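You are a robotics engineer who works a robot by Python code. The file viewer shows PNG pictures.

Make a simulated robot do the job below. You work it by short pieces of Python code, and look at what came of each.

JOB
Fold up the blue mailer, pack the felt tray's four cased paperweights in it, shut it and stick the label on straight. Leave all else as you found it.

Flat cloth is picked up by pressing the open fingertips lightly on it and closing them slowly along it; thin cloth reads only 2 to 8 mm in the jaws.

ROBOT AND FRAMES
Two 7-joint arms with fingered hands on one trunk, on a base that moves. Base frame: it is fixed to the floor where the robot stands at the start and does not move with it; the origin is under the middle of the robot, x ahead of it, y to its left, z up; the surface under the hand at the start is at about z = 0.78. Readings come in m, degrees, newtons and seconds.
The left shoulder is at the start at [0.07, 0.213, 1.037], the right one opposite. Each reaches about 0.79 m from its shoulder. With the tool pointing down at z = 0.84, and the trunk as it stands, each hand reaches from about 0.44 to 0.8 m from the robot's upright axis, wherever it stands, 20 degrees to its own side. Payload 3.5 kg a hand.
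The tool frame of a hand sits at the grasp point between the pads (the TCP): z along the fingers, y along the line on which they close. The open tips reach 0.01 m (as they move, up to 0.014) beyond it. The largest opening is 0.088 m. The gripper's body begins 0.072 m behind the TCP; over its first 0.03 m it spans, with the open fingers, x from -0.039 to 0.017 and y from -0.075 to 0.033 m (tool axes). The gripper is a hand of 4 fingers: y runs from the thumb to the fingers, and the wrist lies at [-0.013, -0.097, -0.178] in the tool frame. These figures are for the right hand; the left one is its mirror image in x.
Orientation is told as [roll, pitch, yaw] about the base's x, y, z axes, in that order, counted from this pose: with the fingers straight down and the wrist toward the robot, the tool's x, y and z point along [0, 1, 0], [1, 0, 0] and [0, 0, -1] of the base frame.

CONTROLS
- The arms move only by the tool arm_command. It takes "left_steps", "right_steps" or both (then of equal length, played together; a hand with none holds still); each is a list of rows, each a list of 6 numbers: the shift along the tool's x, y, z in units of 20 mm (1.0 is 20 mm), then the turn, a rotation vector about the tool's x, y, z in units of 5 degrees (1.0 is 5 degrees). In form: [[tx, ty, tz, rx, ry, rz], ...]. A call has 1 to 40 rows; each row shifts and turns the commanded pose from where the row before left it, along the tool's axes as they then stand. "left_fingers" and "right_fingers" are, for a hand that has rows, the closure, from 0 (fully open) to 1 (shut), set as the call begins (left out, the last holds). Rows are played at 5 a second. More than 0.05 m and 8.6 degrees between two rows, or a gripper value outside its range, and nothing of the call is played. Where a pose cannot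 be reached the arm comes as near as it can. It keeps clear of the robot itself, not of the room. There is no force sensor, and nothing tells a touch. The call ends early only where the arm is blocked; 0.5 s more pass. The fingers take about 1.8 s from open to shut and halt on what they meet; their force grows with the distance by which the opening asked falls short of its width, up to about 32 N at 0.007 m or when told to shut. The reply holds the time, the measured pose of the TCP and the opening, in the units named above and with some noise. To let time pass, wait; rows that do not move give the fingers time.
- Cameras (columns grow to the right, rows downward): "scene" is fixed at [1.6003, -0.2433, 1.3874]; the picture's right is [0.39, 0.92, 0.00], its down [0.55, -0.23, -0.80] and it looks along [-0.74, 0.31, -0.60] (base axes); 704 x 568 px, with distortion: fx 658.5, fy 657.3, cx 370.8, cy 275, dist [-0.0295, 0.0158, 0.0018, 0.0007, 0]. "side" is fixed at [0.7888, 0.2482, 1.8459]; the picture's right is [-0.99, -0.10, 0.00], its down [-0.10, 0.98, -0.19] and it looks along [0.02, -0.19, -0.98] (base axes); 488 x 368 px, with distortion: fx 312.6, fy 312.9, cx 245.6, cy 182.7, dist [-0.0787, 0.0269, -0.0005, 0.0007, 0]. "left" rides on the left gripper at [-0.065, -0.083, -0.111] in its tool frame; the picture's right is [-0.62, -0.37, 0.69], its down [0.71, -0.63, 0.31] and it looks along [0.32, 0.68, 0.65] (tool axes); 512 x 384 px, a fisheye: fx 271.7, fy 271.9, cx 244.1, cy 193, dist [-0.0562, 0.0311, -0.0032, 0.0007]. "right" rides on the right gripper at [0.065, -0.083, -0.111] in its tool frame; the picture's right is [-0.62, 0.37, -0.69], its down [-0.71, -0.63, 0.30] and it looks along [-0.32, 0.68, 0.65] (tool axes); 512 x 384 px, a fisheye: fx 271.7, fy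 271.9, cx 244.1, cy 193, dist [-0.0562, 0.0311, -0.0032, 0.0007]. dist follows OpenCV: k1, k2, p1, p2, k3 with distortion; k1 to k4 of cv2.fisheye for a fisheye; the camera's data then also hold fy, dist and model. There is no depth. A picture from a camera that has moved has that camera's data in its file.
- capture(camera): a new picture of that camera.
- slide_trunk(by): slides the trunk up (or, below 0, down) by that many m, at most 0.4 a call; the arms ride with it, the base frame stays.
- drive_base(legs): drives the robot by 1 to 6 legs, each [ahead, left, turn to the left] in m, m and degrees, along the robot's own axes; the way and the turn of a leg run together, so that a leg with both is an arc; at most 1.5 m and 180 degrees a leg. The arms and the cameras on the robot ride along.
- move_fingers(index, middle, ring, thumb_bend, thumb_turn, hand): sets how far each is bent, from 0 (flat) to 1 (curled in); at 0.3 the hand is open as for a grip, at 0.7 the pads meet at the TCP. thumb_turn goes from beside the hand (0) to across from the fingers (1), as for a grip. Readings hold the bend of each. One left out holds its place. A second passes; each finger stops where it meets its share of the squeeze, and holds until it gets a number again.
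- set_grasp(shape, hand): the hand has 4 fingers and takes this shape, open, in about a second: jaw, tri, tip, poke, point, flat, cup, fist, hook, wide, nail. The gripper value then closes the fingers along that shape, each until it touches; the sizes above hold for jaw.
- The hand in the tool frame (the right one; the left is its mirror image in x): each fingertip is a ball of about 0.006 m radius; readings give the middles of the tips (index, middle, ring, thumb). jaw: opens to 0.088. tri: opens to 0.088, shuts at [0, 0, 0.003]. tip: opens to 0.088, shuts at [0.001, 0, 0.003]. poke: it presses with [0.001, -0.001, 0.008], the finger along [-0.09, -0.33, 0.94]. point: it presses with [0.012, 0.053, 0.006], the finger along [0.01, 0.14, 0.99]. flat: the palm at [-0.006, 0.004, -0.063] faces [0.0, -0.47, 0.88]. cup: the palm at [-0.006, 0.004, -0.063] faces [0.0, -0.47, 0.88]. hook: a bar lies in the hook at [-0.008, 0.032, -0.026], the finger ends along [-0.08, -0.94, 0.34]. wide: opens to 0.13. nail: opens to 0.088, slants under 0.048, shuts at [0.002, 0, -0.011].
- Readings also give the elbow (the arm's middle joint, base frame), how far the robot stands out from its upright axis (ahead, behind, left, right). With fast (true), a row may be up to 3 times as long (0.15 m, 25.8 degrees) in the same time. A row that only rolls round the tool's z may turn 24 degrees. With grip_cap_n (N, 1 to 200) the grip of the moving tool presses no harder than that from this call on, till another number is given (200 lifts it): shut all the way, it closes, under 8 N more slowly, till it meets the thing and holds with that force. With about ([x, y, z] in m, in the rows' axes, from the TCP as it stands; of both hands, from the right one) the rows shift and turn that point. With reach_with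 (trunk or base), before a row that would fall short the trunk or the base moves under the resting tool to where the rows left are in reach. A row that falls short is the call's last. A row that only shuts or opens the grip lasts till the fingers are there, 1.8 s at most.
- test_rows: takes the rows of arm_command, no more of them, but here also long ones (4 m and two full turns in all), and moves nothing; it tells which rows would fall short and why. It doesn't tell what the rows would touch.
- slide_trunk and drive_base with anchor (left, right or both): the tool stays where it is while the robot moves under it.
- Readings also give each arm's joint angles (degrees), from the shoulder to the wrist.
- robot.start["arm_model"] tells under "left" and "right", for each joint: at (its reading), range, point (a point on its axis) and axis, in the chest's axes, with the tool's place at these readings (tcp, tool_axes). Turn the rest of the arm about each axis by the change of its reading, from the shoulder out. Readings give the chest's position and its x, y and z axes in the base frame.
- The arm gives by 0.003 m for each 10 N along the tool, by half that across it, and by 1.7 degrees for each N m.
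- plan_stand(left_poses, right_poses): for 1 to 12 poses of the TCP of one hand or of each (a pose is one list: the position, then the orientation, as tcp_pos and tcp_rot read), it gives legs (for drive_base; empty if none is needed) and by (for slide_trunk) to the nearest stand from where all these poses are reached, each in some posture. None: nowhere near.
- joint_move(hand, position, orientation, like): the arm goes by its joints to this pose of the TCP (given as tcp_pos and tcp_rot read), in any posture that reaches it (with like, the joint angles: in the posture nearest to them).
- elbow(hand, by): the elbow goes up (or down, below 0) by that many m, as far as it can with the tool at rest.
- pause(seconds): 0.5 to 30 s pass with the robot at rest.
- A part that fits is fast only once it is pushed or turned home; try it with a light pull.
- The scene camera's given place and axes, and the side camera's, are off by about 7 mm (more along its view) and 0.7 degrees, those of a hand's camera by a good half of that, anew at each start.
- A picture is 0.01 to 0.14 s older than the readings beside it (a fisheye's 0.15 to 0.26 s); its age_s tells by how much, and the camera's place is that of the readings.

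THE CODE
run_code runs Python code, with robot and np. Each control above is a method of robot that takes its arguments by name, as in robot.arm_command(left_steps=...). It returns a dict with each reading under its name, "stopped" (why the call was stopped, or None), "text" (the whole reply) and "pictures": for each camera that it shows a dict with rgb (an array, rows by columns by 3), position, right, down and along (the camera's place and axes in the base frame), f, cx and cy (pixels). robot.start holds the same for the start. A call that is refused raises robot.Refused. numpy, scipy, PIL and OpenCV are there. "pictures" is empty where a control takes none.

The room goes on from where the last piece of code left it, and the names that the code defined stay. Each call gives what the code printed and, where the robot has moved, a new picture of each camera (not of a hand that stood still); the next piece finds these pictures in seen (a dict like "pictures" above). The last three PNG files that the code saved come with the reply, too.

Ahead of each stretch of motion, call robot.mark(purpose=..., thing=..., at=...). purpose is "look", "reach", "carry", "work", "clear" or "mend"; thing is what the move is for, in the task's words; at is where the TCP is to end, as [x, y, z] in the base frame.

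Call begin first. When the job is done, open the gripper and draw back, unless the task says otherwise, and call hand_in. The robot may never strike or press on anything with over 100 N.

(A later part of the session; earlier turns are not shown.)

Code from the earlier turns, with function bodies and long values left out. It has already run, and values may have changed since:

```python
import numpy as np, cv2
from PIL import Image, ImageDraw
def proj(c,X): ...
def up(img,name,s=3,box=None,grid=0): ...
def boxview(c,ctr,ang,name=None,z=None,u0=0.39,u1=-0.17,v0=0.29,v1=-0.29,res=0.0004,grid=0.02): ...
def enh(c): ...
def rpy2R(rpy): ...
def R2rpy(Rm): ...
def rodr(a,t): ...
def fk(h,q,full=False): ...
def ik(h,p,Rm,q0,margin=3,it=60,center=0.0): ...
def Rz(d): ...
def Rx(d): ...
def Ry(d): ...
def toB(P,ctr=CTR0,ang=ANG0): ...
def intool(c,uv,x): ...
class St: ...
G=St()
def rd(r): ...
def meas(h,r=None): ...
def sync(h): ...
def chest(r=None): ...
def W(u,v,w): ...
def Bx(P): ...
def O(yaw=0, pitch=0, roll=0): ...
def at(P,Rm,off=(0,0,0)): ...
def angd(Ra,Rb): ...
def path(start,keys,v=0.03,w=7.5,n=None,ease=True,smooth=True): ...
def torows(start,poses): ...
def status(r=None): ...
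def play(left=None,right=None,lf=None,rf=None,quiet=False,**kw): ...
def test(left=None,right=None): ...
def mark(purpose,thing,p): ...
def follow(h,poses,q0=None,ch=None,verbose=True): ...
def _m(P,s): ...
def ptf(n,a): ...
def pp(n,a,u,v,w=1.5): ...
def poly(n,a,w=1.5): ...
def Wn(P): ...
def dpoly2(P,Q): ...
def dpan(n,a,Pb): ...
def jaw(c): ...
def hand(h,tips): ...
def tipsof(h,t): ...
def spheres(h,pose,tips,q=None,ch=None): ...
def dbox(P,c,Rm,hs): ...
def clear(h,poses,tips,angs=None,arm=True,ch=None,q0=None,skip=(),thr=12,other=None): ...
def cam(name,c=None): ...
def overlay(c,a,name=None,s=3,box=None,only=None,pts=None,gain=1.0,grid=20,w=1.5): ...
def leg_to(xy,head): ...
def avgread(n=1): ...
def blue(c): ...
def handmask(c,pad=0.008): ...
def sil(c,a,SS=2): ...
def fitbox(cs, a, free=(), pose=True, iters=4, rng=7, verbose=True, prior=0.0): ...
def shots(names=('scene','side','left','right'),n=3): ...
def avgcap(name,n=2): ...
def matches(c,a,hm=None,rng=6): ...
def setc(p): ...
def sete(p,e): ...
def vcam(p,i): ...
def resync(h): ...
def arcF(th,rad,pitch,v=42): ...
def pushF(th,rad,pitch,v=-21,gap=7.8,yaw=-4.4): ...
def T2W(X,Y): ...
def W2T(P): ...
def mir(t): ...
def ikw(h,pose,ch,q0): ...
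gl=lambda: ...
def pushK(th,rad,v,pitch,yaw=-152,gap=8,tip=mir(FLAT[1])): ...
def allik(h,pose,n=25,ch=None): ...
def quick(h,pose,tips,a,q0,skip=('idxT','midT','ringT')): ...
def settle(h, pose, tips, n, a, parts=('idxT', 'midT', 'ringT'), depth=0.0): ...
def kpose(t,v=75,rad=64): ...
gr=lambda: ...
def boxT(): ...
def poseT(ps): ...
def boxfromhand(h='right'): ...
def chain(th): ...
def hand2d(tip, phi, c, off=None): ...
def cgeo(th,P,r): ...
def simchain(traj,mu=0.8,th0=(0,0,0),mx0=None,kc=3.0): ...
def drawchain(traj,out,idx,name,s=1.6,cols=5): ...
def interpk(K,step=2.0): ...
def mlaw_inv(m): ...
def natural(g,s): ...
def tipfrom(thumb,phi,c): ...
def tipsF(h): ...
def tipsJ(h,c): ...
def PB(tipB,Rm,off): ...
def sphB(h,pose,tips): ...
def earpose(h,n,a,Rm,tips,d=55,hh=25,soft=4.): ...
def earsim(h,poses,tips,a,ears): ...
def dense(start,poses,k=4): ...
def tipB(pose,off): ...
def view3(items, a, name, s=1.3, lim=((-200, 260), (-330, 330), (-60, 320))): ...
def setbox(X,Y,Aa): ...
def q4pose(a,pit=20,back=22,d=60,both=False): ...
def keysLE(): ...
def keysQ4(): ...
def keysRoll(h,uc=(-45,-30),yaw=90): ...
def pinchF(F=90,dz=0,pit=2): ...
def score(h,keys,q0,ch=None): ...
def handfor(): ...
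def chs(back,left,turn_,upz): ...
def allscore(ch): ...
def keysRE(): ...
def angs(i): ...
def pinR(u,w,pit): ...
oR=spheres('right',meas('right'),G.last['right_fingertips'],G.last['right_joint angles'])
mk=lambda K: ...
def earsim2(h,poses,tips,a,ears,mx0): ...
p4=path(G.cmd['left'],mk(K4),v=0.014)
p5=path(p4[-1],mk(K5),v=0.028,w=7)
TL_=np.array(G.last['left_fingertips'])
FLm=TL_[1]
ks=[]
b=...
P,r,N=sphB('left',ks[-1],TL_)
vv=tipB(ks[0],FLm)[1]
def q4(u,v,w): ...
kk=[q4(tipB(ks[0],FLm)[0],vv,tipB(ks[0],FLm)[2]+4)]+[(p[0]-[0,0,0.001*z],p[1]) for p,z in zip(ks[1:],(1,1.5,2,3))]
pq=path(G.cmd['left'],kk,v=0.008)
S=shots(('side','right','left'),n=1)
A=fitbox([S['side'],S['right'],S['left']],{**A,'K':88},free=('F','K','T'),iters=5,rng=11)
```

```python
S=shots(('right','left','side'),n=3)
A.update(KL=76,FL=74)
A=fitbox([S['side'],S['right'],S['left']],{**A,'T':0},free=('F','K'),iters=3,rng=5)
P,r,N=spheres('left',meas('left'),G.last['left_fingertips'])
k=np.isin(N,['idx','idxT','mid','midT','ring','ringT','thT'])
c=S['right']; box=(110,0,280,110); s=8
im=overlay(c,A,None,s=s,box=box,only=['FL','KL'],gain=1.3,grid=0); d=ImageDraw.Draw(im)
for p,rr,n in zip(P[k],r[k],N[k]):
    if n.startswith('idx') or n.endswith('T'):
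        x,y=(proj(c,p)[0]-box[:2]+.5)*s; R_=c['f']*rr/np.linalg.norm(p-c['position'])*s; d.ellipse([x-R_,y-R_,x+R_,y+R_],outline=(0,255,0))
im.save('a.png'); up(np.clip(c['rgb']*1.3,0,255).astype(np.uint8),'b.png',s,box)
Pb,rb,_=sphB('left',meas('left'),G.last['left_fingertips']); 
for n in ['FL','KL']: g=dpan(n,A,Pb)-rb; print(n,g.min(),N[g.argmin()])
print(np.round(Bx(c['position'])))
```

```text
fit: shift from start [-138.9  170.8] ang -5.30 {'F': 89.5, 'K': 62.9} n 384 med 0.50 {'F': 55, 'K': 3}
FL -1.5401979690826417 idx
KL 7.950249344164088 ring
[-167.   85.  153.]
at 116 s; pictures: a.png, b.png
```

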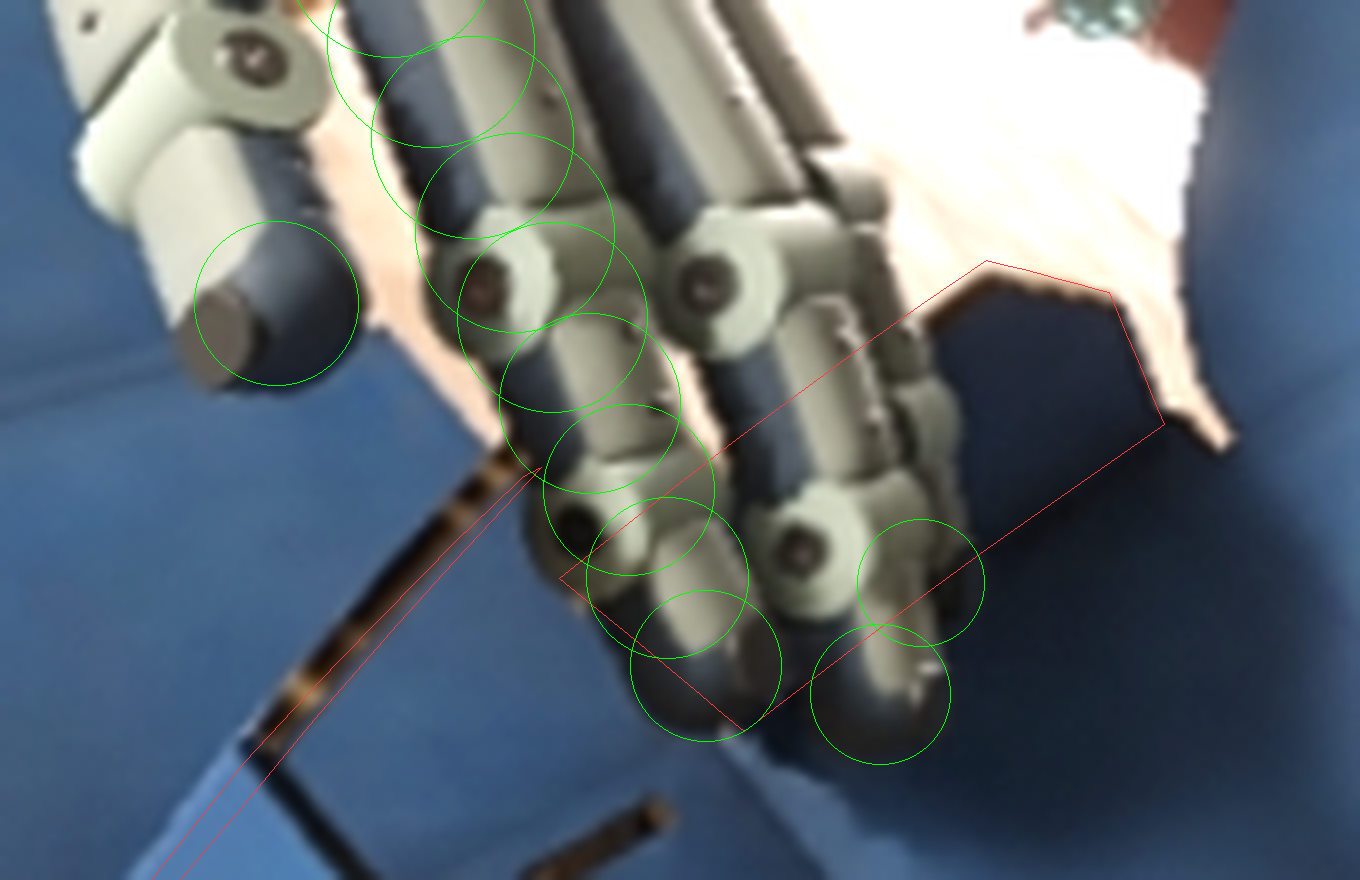

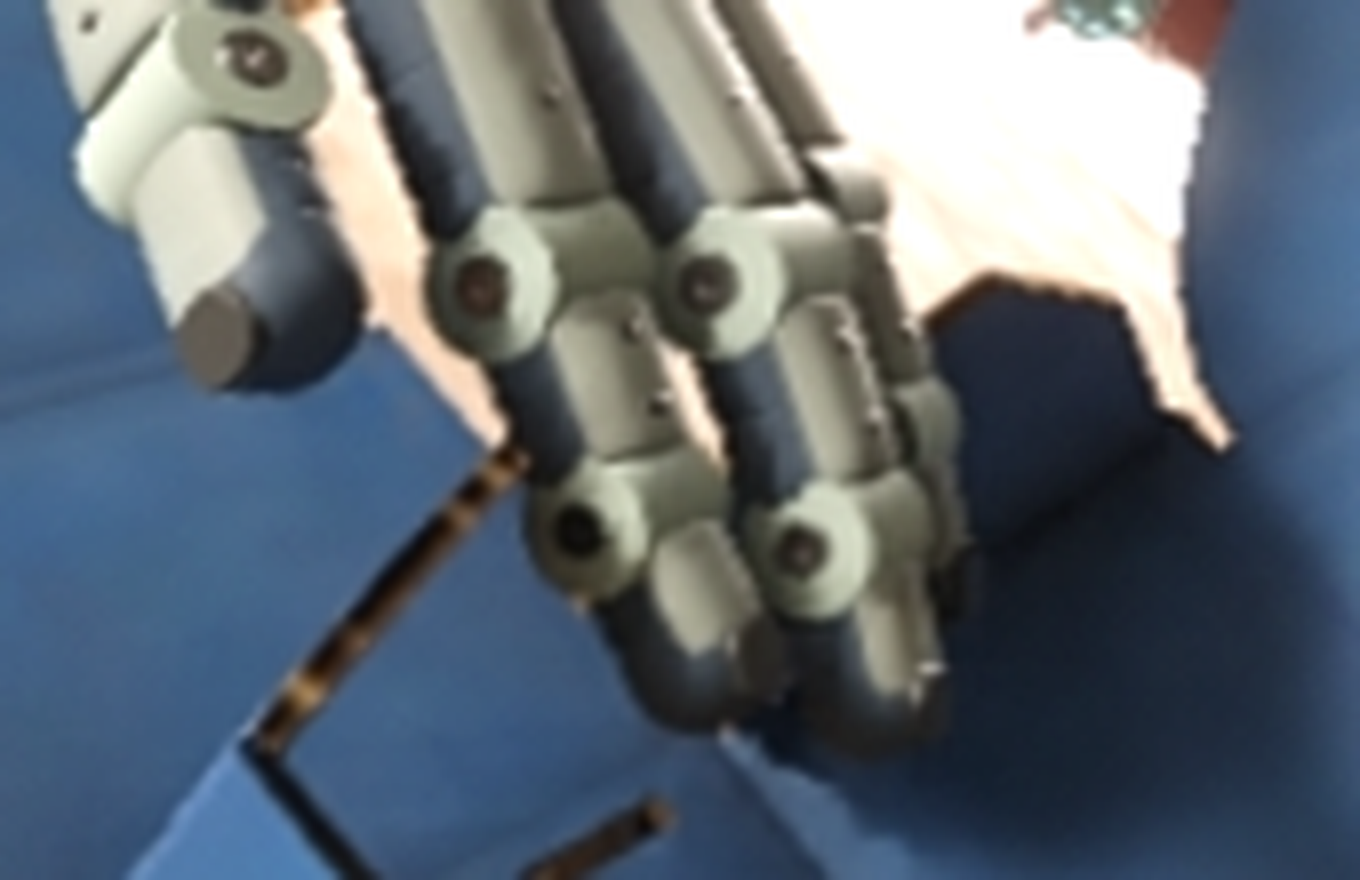

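```python
resync('left')
ks=[]
def q4pose2(a,d,pit=20,back=24,vv=103,deep=5.5,both=False):
    Rm=O(-90,pit); hh=min(72-d*3/47,56+(72-d)*0.52); tgt=pp('KL',a,77+hh,114.5+d)
    Re,_=ptf('KL',a); nn=Re@np.array([np.cos(np.radians(27.5 if d>48 else 10)),np.sin(np.radians(27.5 if d>48 else 10)),0]); nn[1]=0; nn/=np.linalg.norm(nn)
    ps=PB((tgt[0]+nn[0]*6-18.6 if not both else 0,vv,tgt[2]+30),Rm,FLm)
    for it in range(40):
        P,r,N=sphB('left',ps,TL_); g=(dpan('KL',a,P)-r)[np.char.startswith(N,'ring')]
        if g.min()<0.05: break
        ps=(ps[0]-[0,0,g.min()/1000],Rm)
    return (ps[0]-[0,0,deep/1000/max(nn[2],0.85)],Rm)
for K_,d in [(63,43),(69,46),(76,50),(83,54),(88,57),(91,59)]:
    b={**A,'K':K_,'KL':76}; ps=q4pose2(b,d,vv=104,both=K_==91); ks.append(ps); print(K_,d,np.round(tipB(ps,FLm),1))
t0=tipB(ks[0],FLm)
up_=path(G.cmd['left'],[q4(6,102,86),q4(28,104,99),q4(t0[0]+3,104,t0[2]+9)],v=0.02)
pq=path(up_[-1],ks,v=0.009); print(len(up_),len(pq)); print(np.round([tipB(p,FLm) for p in up_+pq]))
clear('left',up_,TL_,A,other=oR); test(up_+pq)
```

```text
63 43 [ 54.4 104.   78.8]
69 46 [ 42.7 104.   78.9]
76 50 [ 26.3 104.   76. ]
83 54 [ 12.3 104.   70. ]
88 57 [  2.8 104.   64.3]
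91 59 [ -0.  104.   61.6]
5 9
[[  3. 102.  82.]
 [ 14. 103.  93.]
 [ 31. 104.  99.]
 [ 47. 104.  95.]
 [ 57. 104.  88.]
 [ 55. 104.  79.]
 [ 49. 104.  79.]
 [ 41. 104.  79.]
 [ 32. 104.  78.]
 [ 24. 104.  75.]
 [ 16. 104.  72.]
 [  8. 104.  68.]
 [  3. 104.  64.]
 [  0. 104.  62.]]
left clear: KL/idx 2@4, KL/mid 3@4, KL/ring 3@4, KL/ringT 7@4, KL/idxT 10@4
   q end [118.  34.   9.  82. -45. -49. -80.] min margin [ 43.  56. 138.  46.  37.  66.  85.]
every row is in reach
left fingertips at the last pose, as now bent (base frame): [[0.512, 0.435, 0.839], [0.529, 0.424, 0.841], [0.549, 0.43, 0.841], [0.491, 0.475, 0.847]]
at 116 s; pictures: scene, side
```

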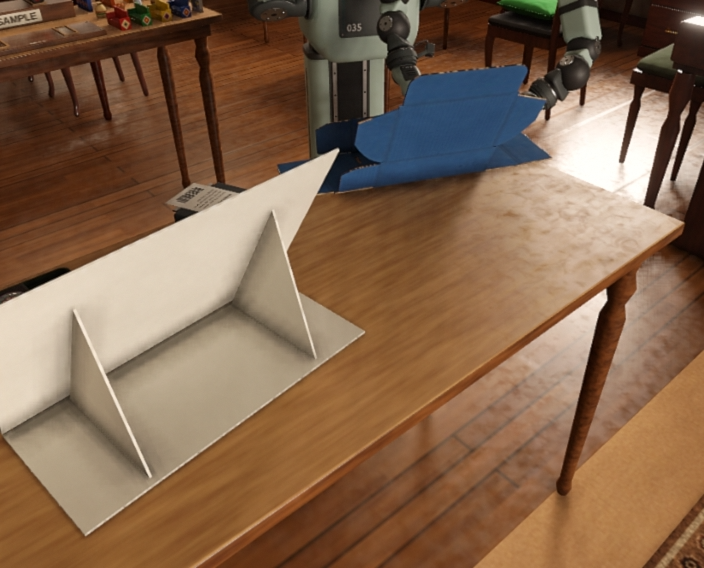

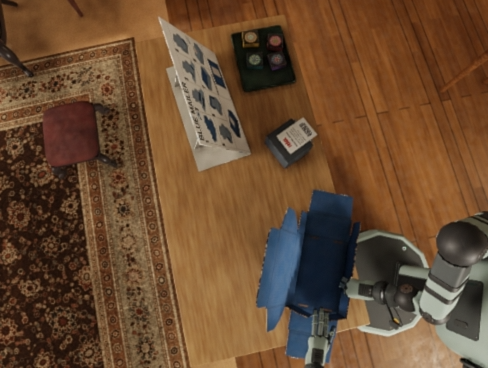

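```python
pa=path(G.cmd['left'],[q4(6,102,86),q4(28,104,98),q4(52,104,95),q4(56,104,87)],v=0.02)
pb=path(pa[-1],[q4(52,104,82),q4(42,104,79.3),q4(26,104,76)],v=0.008)
mark('mend','blue mailer (hold both long walls upright)',q4(0,104,61.5))
play(pa+pb)
S=shots(('side','right','left'),n=1)
A=fitbox([S['side'],S['right'],S['left']],{**A,'K':74},free=('F','K'),iters=5,rng=11)
overlay(S['right'],A,'a.png',s=2,grid=0)
```

```text
left B [ 17.2 181.6  29.6] err mm [ 0.1 -0.6 -0.2] deg 0.3 flat gap 0.081 bend [0.0, 0.0, 0.0, 0.7, 0.0] q [122.3, 32.5, 0.4, 91.2, -49.0, -42.3, -84.1]
    tips B [[6.8, 113.1, 75.9], [25.8, 103.6, 76.1], [44.3, 110.4, 75.7], [-17.0, 151.1, 82.3]]
right B [-74.4  27.4  50. ] err mm [-1.   1.9  4.2] deg 0.0 jaw gap 0.0003 bend [0.71, 0.72, 0.72, 0.67, 1.0] q [130.4, -10.3, 65.8, 127.5, 69.8, 17.4, 42.3]
    tips B [[-73.7, 31.7, 47.3], [-73.6, 18.4, 47.5], [-73.6, 3.9, 50.1], [-83.7, 27.4, 47.3]]
t 119.0 stopped None chest [0.0625, 0.3707, 1.0369]
fit: shift from start [-139.2  170. ] ang -5.08 {'F': 88.1, 'K': 82.1} n 603 med 0.53 {'F': 56, 'K': 54}
at 119 s; pictures: scene, left, side, a.png
```

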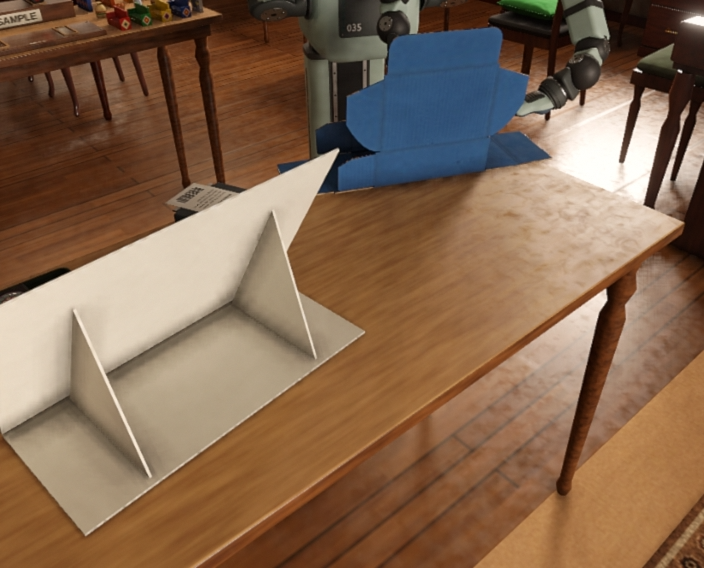

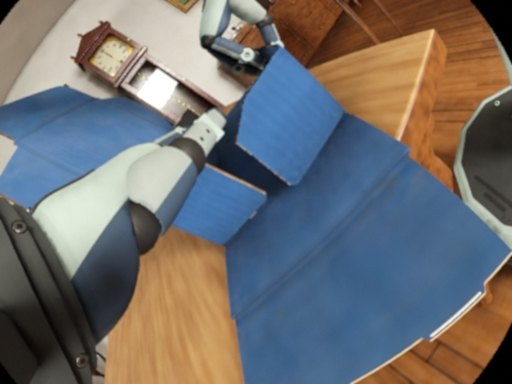

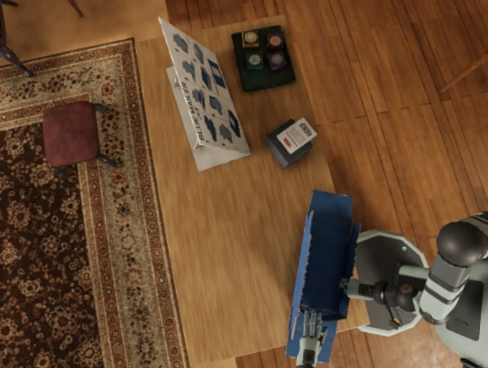

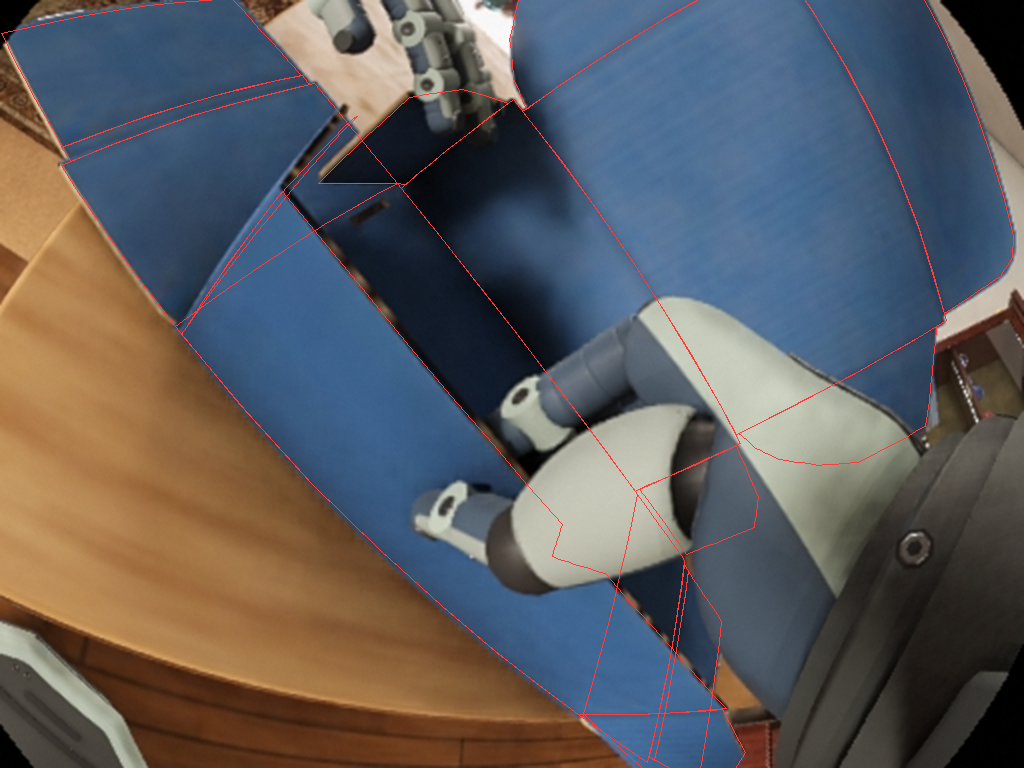

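```python
pc=path(G.cmd['left'],[q4(12,104,69),q4(3,104,63.5),q4(0,103,60.5),q4(0,90,59.5),q4(0,74,59)],v=0.009)
clear('left',pc,TL_,None,other=oR)
mark('work','blue mailer (hold both long walls upright)',pc[-1])
play(pc)
S=shots(('side','right','left'),n=1)
A=fitbox([S['side'],S['right'],S['left']],{**A,'K':90,'FL':100,'KL':105},free=('F','K'),iters=5,rng=9)
overlay(S['right'],A,'a.png',s=2,grid=0); overlay(S['left'],A,'b.png',s=2,grid=0)
```

```text
left clear: free
   q end [123.  31.   2. 100. -43. -35. -90.] min margin [ 47.  54. 145.  44.  36.  73.  82.]
left B [ -8.1 154.5  11.2] err mm [ 0.8  2.3 -1.6] deg 0.5 flat gap 0.081 bend [0.0, 0.0, 0.0, 0.32, 0.0] q [122.4, 28.9, -1.2, 99.4, -47.8, -34.5, -88.7]
    tips B [[-18.2, 85.8, 59.0], [0.3, 76.4, 57.7], [18.7, 84.3, 58.4], [-43.1, 123.9, 64.4]]
right B [-74.4  28.5  49.9] err mm [-1.   1.9  4.1] deg 0.1 jaw gap 0.0003 bend [0.71, 0.72, 0.72, 0.67, 1.0] q [130.5, -10.3, 65.8, 127.6, 69.8, 17.4, 42.3]
    tips B [[-73.7, 32.8, 47.2], [-73.6, 19.5, 47.4], [-73.7, 5.0, 50.0], [-83.8, 28.5, 47.2]]
t 121.0 stopped None chest [0.0629, 0.3708, 1.0369]
fit: shift from start [-139.   170.9] ang -5.13 {'F': 89.3, 'K': 74.5} n 355 med 0.51 {'F': 57, 'K': 3}
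at 121 s; pictures: scene, left, side, a.png, b.png
```

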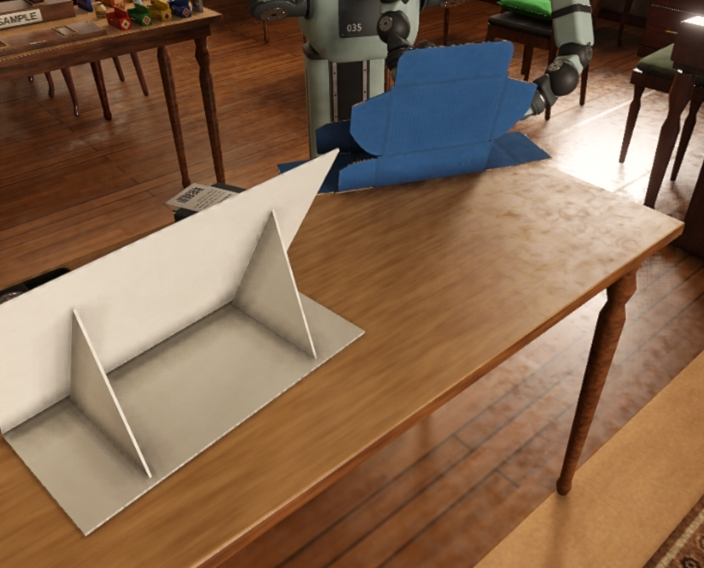

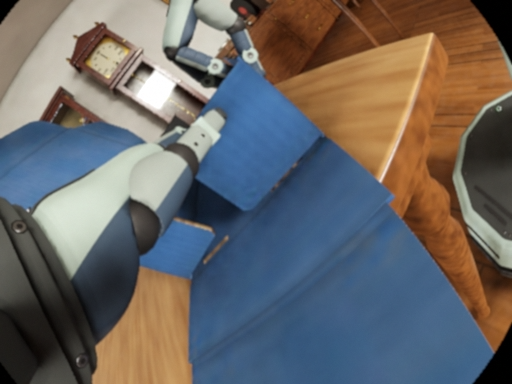

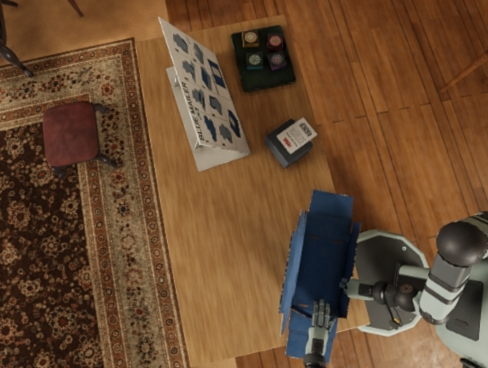

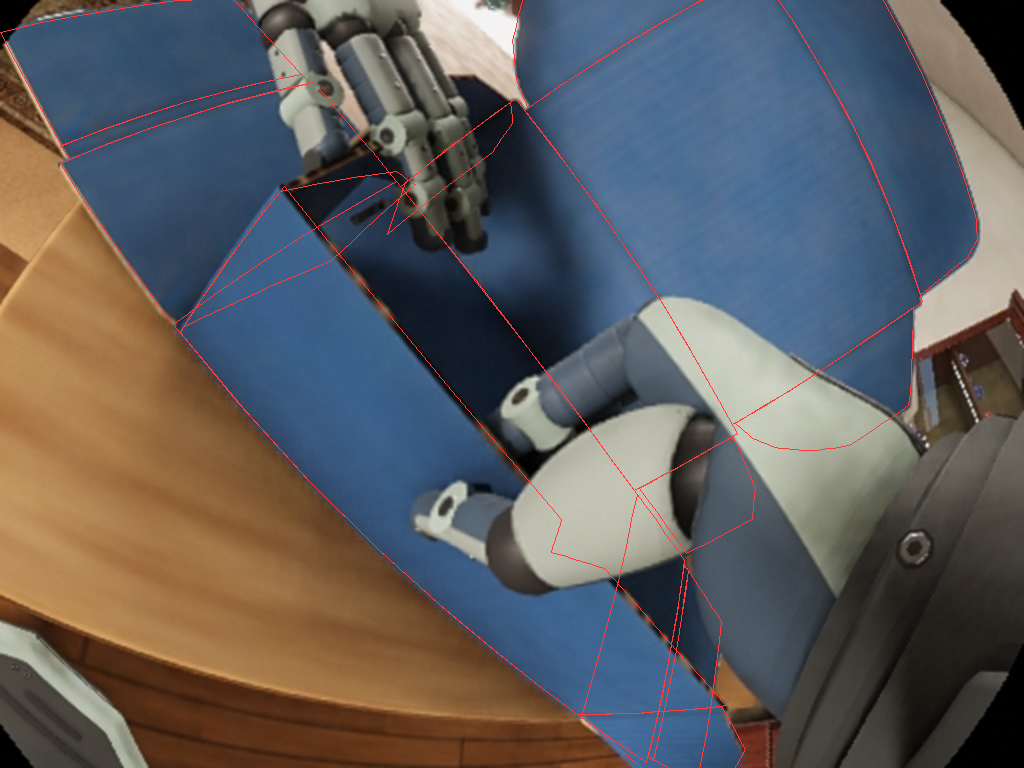

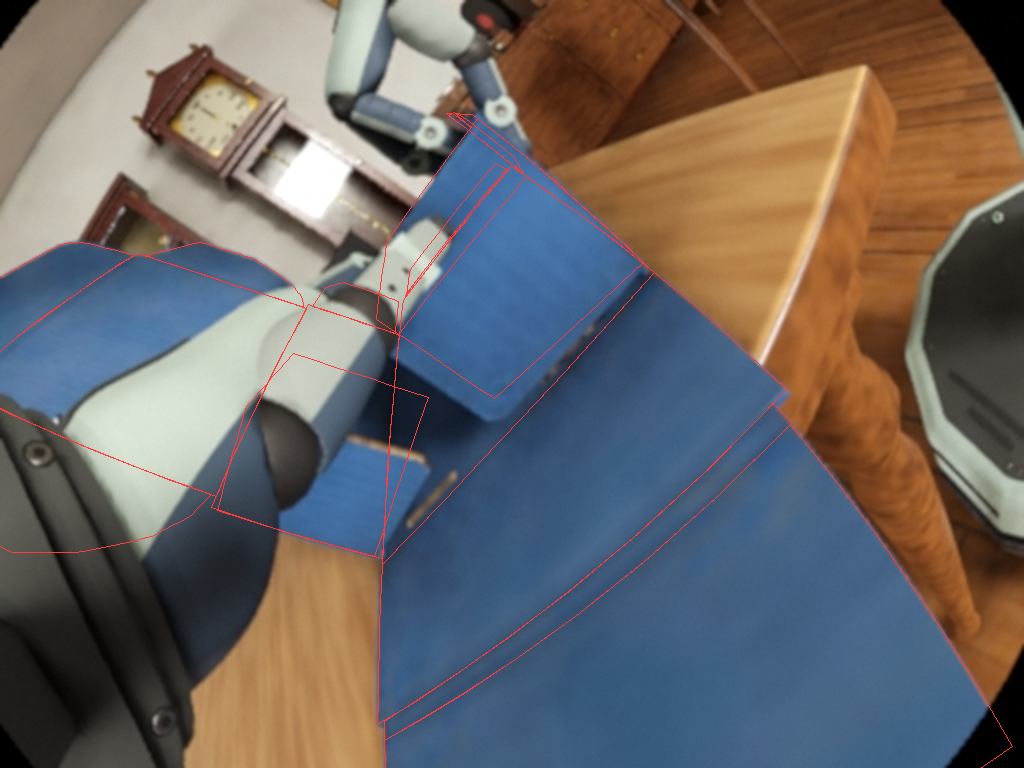

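```python
S=shots(('right','left'),n=3)
for n,uv in [('KL',(429/2-.25,467/2-.25)),('FL',(492/2-.25,421/2-.25))]:
    su=1 if n=='KL' else -1
    best=min((np.linalg.norm(proj(S['left'],Wn(pp(n,{**A,n:e},su*81,187,0)))[0]-uv),e) for e in np.arange(50,110,.5)); print(n,best); A[n]=best[1]
Pb,rb,N=sphB('left',meas('left'),G.last['left_fingertips'])
for n in ['FL','KL']:
    g=dpan(n,A,Pb)-rb
    print(n,[(str(N[j]),round(g[j],1)) for j in np.argsort(g)[:4]])
    su=1 if n=='KL' else -1
    print('  tip corner',np.round(pp(n,A,su*133,187),1),'mid corner',np.round(pp(n,A,su*146,162),1))
print(np.round(Pb[np.char.startswith(N,'ring')],1))
overlay(S['right'],A,'a.png',s=7,box=(120,0,290,140),only=['FL','KL'],gain=1.4,grid=0); overlay(S['left'],A,'b.png',s=5,box=(100,40,340,300),only=['FL','KL'],grid=0)
```

```text
KL (np.float64(0.07759715555853533), np.float64(73.0))
FL (np.float64(2.3482419711671416), np.float64(90.5))
FL [('idx', np.float64(-4.4)), ('idx', np.float64(-1.2)), ('idx', np.float64(0.8)), ('idx', np.float64(0.8))]
  tip corner [ -5.2 113.9  58.4] mid corner [-30.4 114.1  71.1]
KL [('ring', np.float64(-2.1)), ('ring', np.float64(-1.1)), ('ring', np.float64(4.8)), ('ring', np.float64(4.8))]
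  tip corner [ 25.1 135.7  74. ] mid corner [ 51.7 128.4  80.1]
[[ 18.1 158.6  82.9]
 [ 18.2 149.6  79.9]
 [ 18.3 140.6  77. ]
 [ 18.4 131.6  74. ]
 [ 18.5 122.6  71.1]
 [ 18.5 122.6  71.1]
 [ 18.6 114.8  68.6]
 [ 18.7 107.   66. ]
 [ 18.8  99.1  63.5]
 [ 18.9  91.3  60.9]
 [ 18.9  83.5  58.4]]
at 121 s; pictures: a.png, b.png
```

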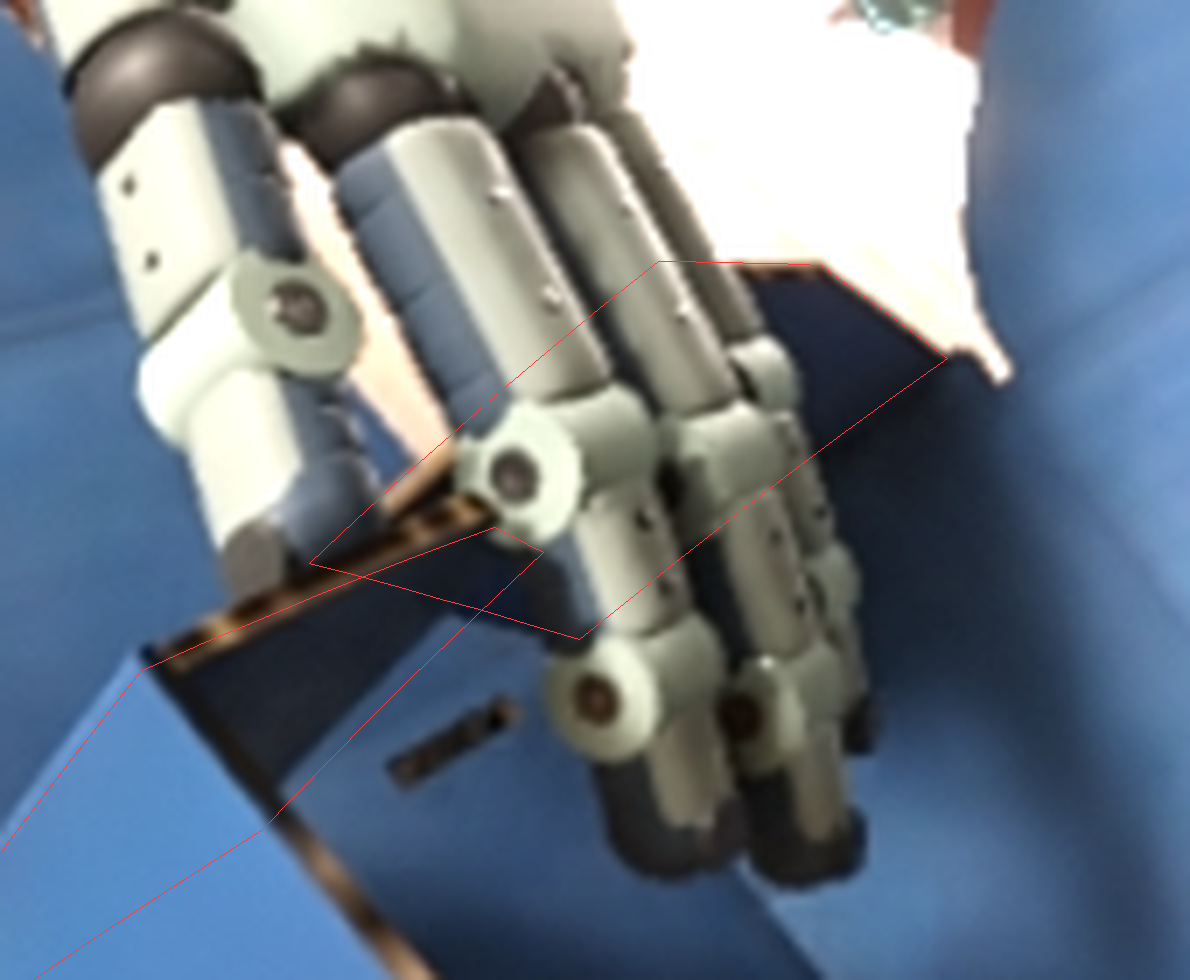

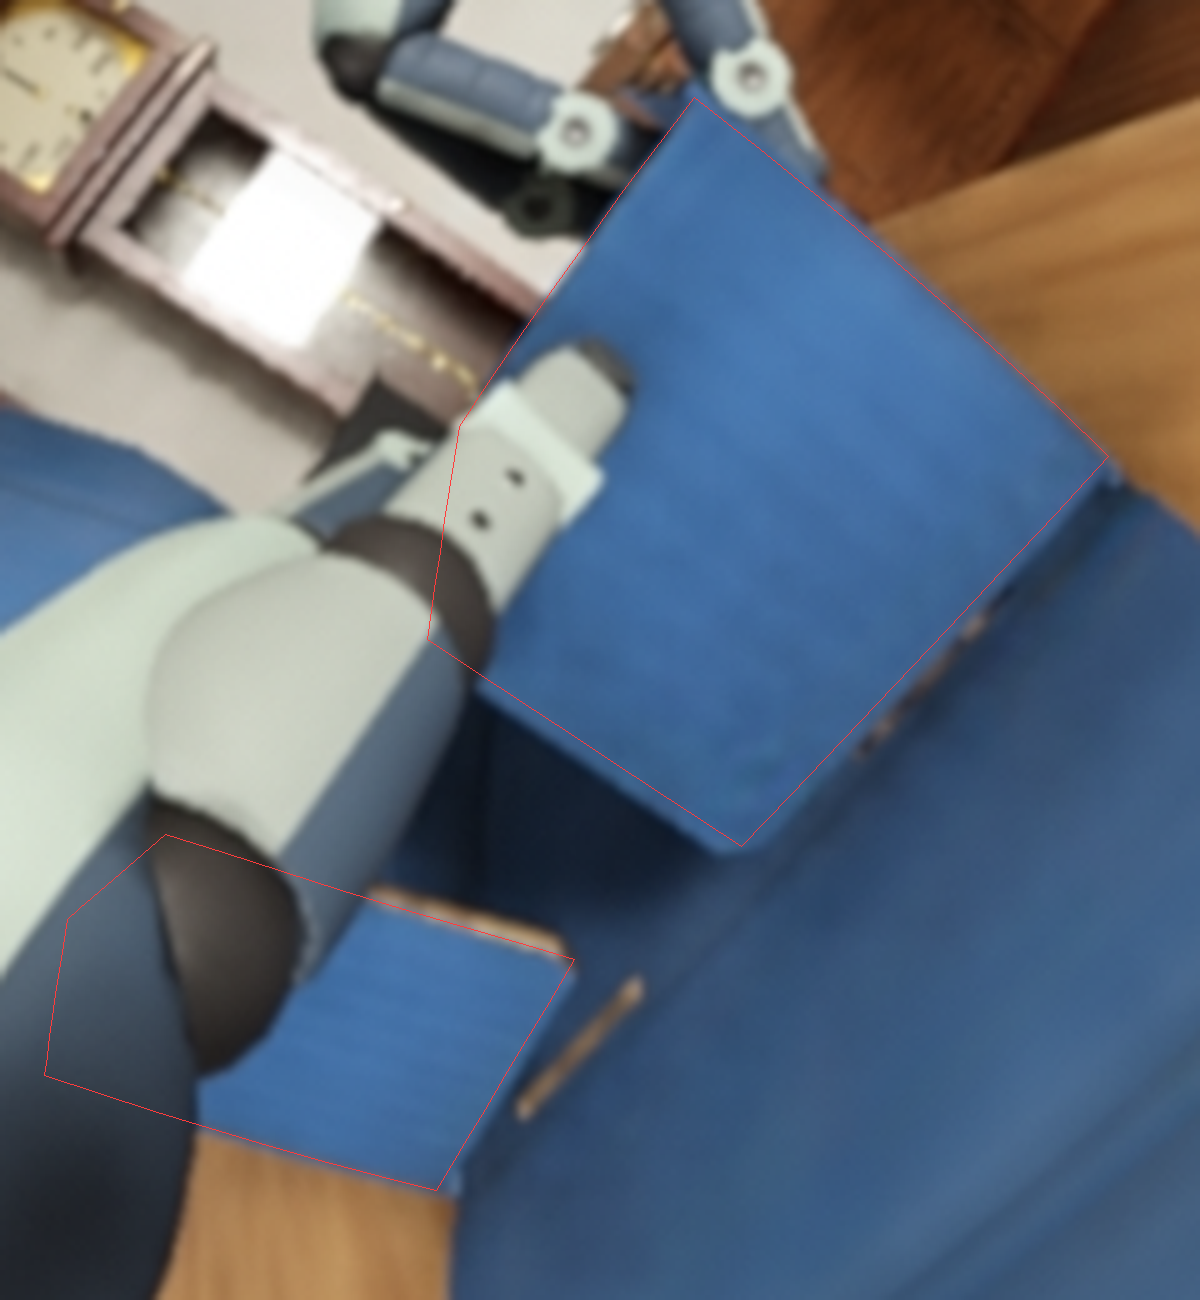

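```python
resync('left')
def q4(u,v,w,pit=33): return PB((u,v,w),O(-90,pit),FLm)
pa=path(G.cmd['left'],[q4(-1,92,76,24),q4(12,104,95,30),q4(40,106,97,33)],v=0.02)
clear('left',pa,TL_,{**A,'FL':72},other=oR)
clear('left',[q4(26,105,80),q4(0,104,60),q4(0,74,58)],TL_,{**A,'FL':105,'KL':105,'K':90},other=oR,thr=20)
mark('mend','blue mailer (hold both long walls upright)',q4(0,104,62))
play(pa)
S=shots(('side','right','left'),n=1)
A=fitbox([S['side'],S['right'],S['left']],{**A,'K':72,'FL':73,'KL':73},free=('F','K'),iters=5,rng=11)
overlay(S['right'],A,'a.png',s=2,grid=0); overlay(S['left'],A,'b.png',s=2,grid=0)
```

```text
left clear: KL/ring 3@0, FL/thT 6@0, FL/idx 8@0, FL/th 10@0
   q end [109.  42.  18.  82. -51. -50. -81.] min margin [ 48.  56. 129.  46.  32.  65.  84.]
left clear: FL/idx -8@2, KL/ring -7@2, FL/mid -0@2, KL/mid 0@2, KL/ringT 2@0, KL/midT 3@1, FL/midT 4@1, FL/idxT 7@2, FL/thT 8@2, FL/th 15@2, KL/idxT 16@0, KL/idx 18@2, FL/ring 18@2
   q end [108.  39.  12.  92. -51. -40. -91.] min margin [ 61.  62. 134.  52.  29.  68.  81.]
left B [ 30.9 170.6  34.6] err mm [-0.2 -1.2  0.2] deg 0.2 flat gap 0.081 bend [0.0, 0.0, 0.0, 0.7, 0.0] q [109.9, 39.8, 13.0, 81.5, -57.5, -47.5, -77.9]
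    tips B [[21.1, 114.3, 96.6], [39.6, 105.0, 97.5], [58.0, 112.9, 96.4], [-3.1, 152.5, 93.4]]
right B [-74.1  27.6  50. ] err mm [-0.9  1.9  4.2] deg 0.1 jaw gap 0.0003 bend [0.71, 0.72, 0.72, 0.67, 1.0] q [130.5, -10.3, 65.8, 127.6, 69.8, 17.4, 42.3]
    tips B [[-73.4, 31.9, 47.3], [-73.3, 18.6, 47.5], [-73.3, 4.1, 50.1], [-83.4, 27.7, 47.3]]
t 123.1 stopped None chest [0.063, 0.3707, 1.0369]
fit: shift from start [-139.   170.4] ang -5.37 {'F': 88.8, 'K': 74.5} n 409 med 0.54 {'F': 56, 'K': 1}
at 123 s; pictures: scene, left, side, a.png, b.png
```

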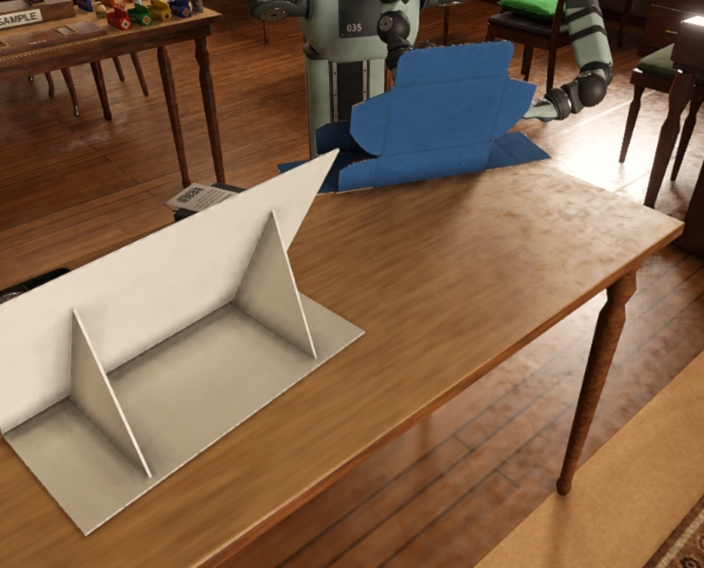

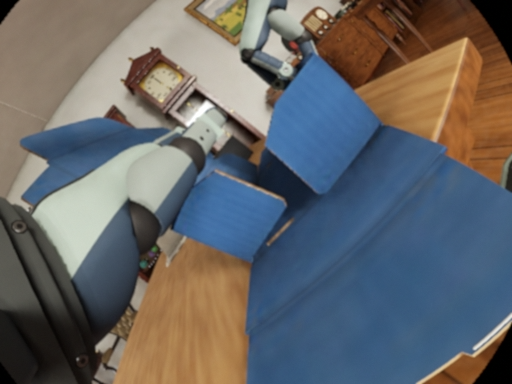

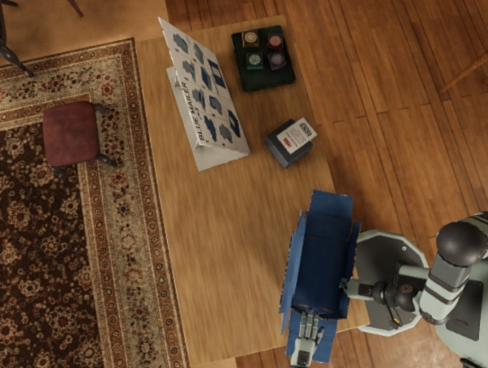

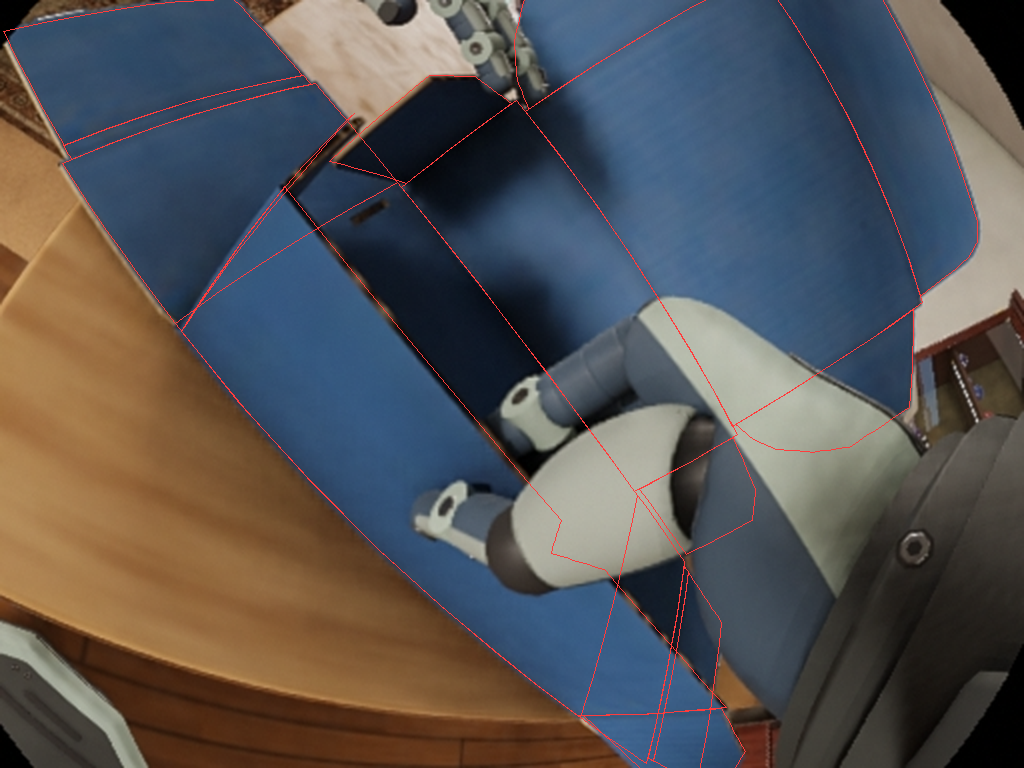

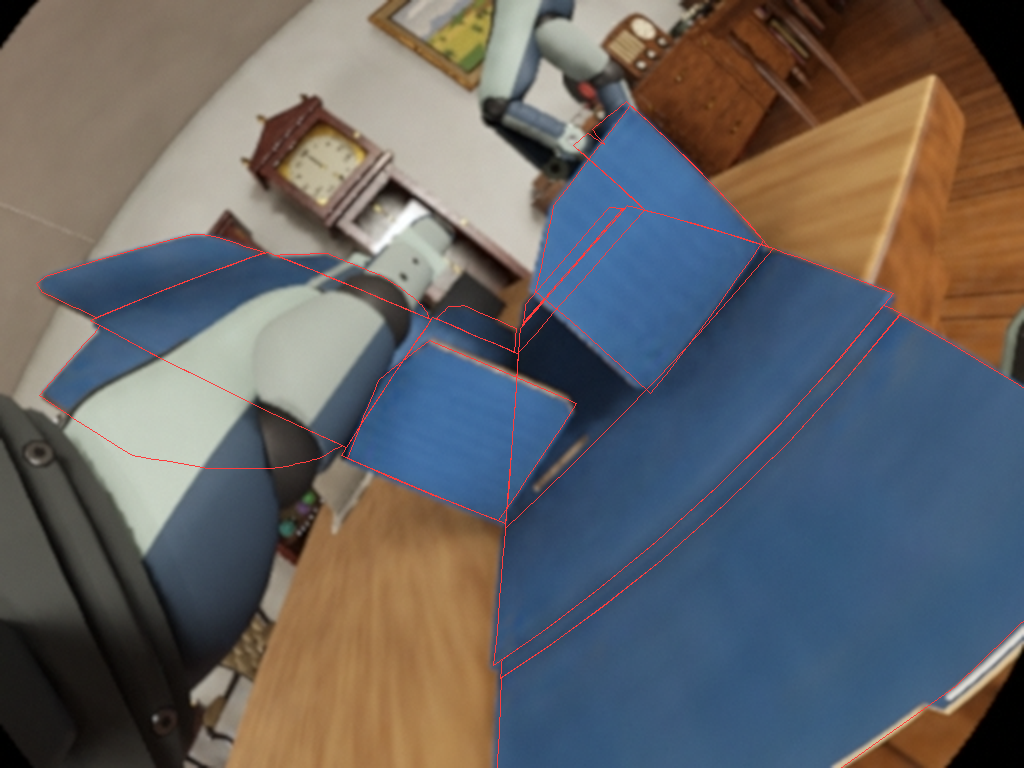

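```python
pb=path(G.cmd['left'],[q4(39,105,87),q4(33,105,83.3),q4(26,105,80.5),q4(12,105,73.5),q4(3,105,67),q4(0,105,60)],v=0.009)
mark('work','blue mailer (hold both long walls upright)',pb[-1])
play(pb)
S=shots(('side','right','left'),n=1)
A=fitbox([S['side'],S['right'],S['left']],{**A,'K':90,'FL':74,'KL':74},free=('F','K'),iters=5,rng=11)
overlay(S['right'],A,'a.png',s=2,grid=0); overlay(S['left'],A,'b.png',s=2,grid=0)
```

```text
left B [ -8.3 169.2  -0.2] err mm [ 0.6 -1.6  2.4] deg 0.9 flat gap 0.0002 bend [0.0, 0.0, 0.0, 0.7, 0.0] q [109.1, 39.6, 6.5, 89.3, -58.6, -42.2, -86.9]
    tips B [[-15.5, 112.9, 65.9], [0.8, 104.3, 63.4], [18.8, 112.1, 64.3], [-42.4, 151.4, 58.7]]
right B [-74.3  27.7  50. ] err mm [-0.7  2.   4.2] deg 0.0 jaw gap 0.0003 bend [0.71, 0.72, 0.72, 0.67, 1.0] q [130.4, -10.4, 65.8, 127.5, 69.8, 17.4, 42.3]
    tips B [[-73.6, 32.0, 47.3], [-73.4, 18.7, 47.5], [-73.4, 4.2, 50.1], [-83.6, 27.7, 47.3]]
t 125.2 stopped None chest [0.0627, 0.3708, 1.037]
fit: shift from start [-138.8  170.6] ang -5.20 {'F': 89.7, 'K': 91.7} n 438 med 0.51 {'F': 54, 'K': 36}
at 125 s; pictures: scene, left, side, a.png, b.png
```

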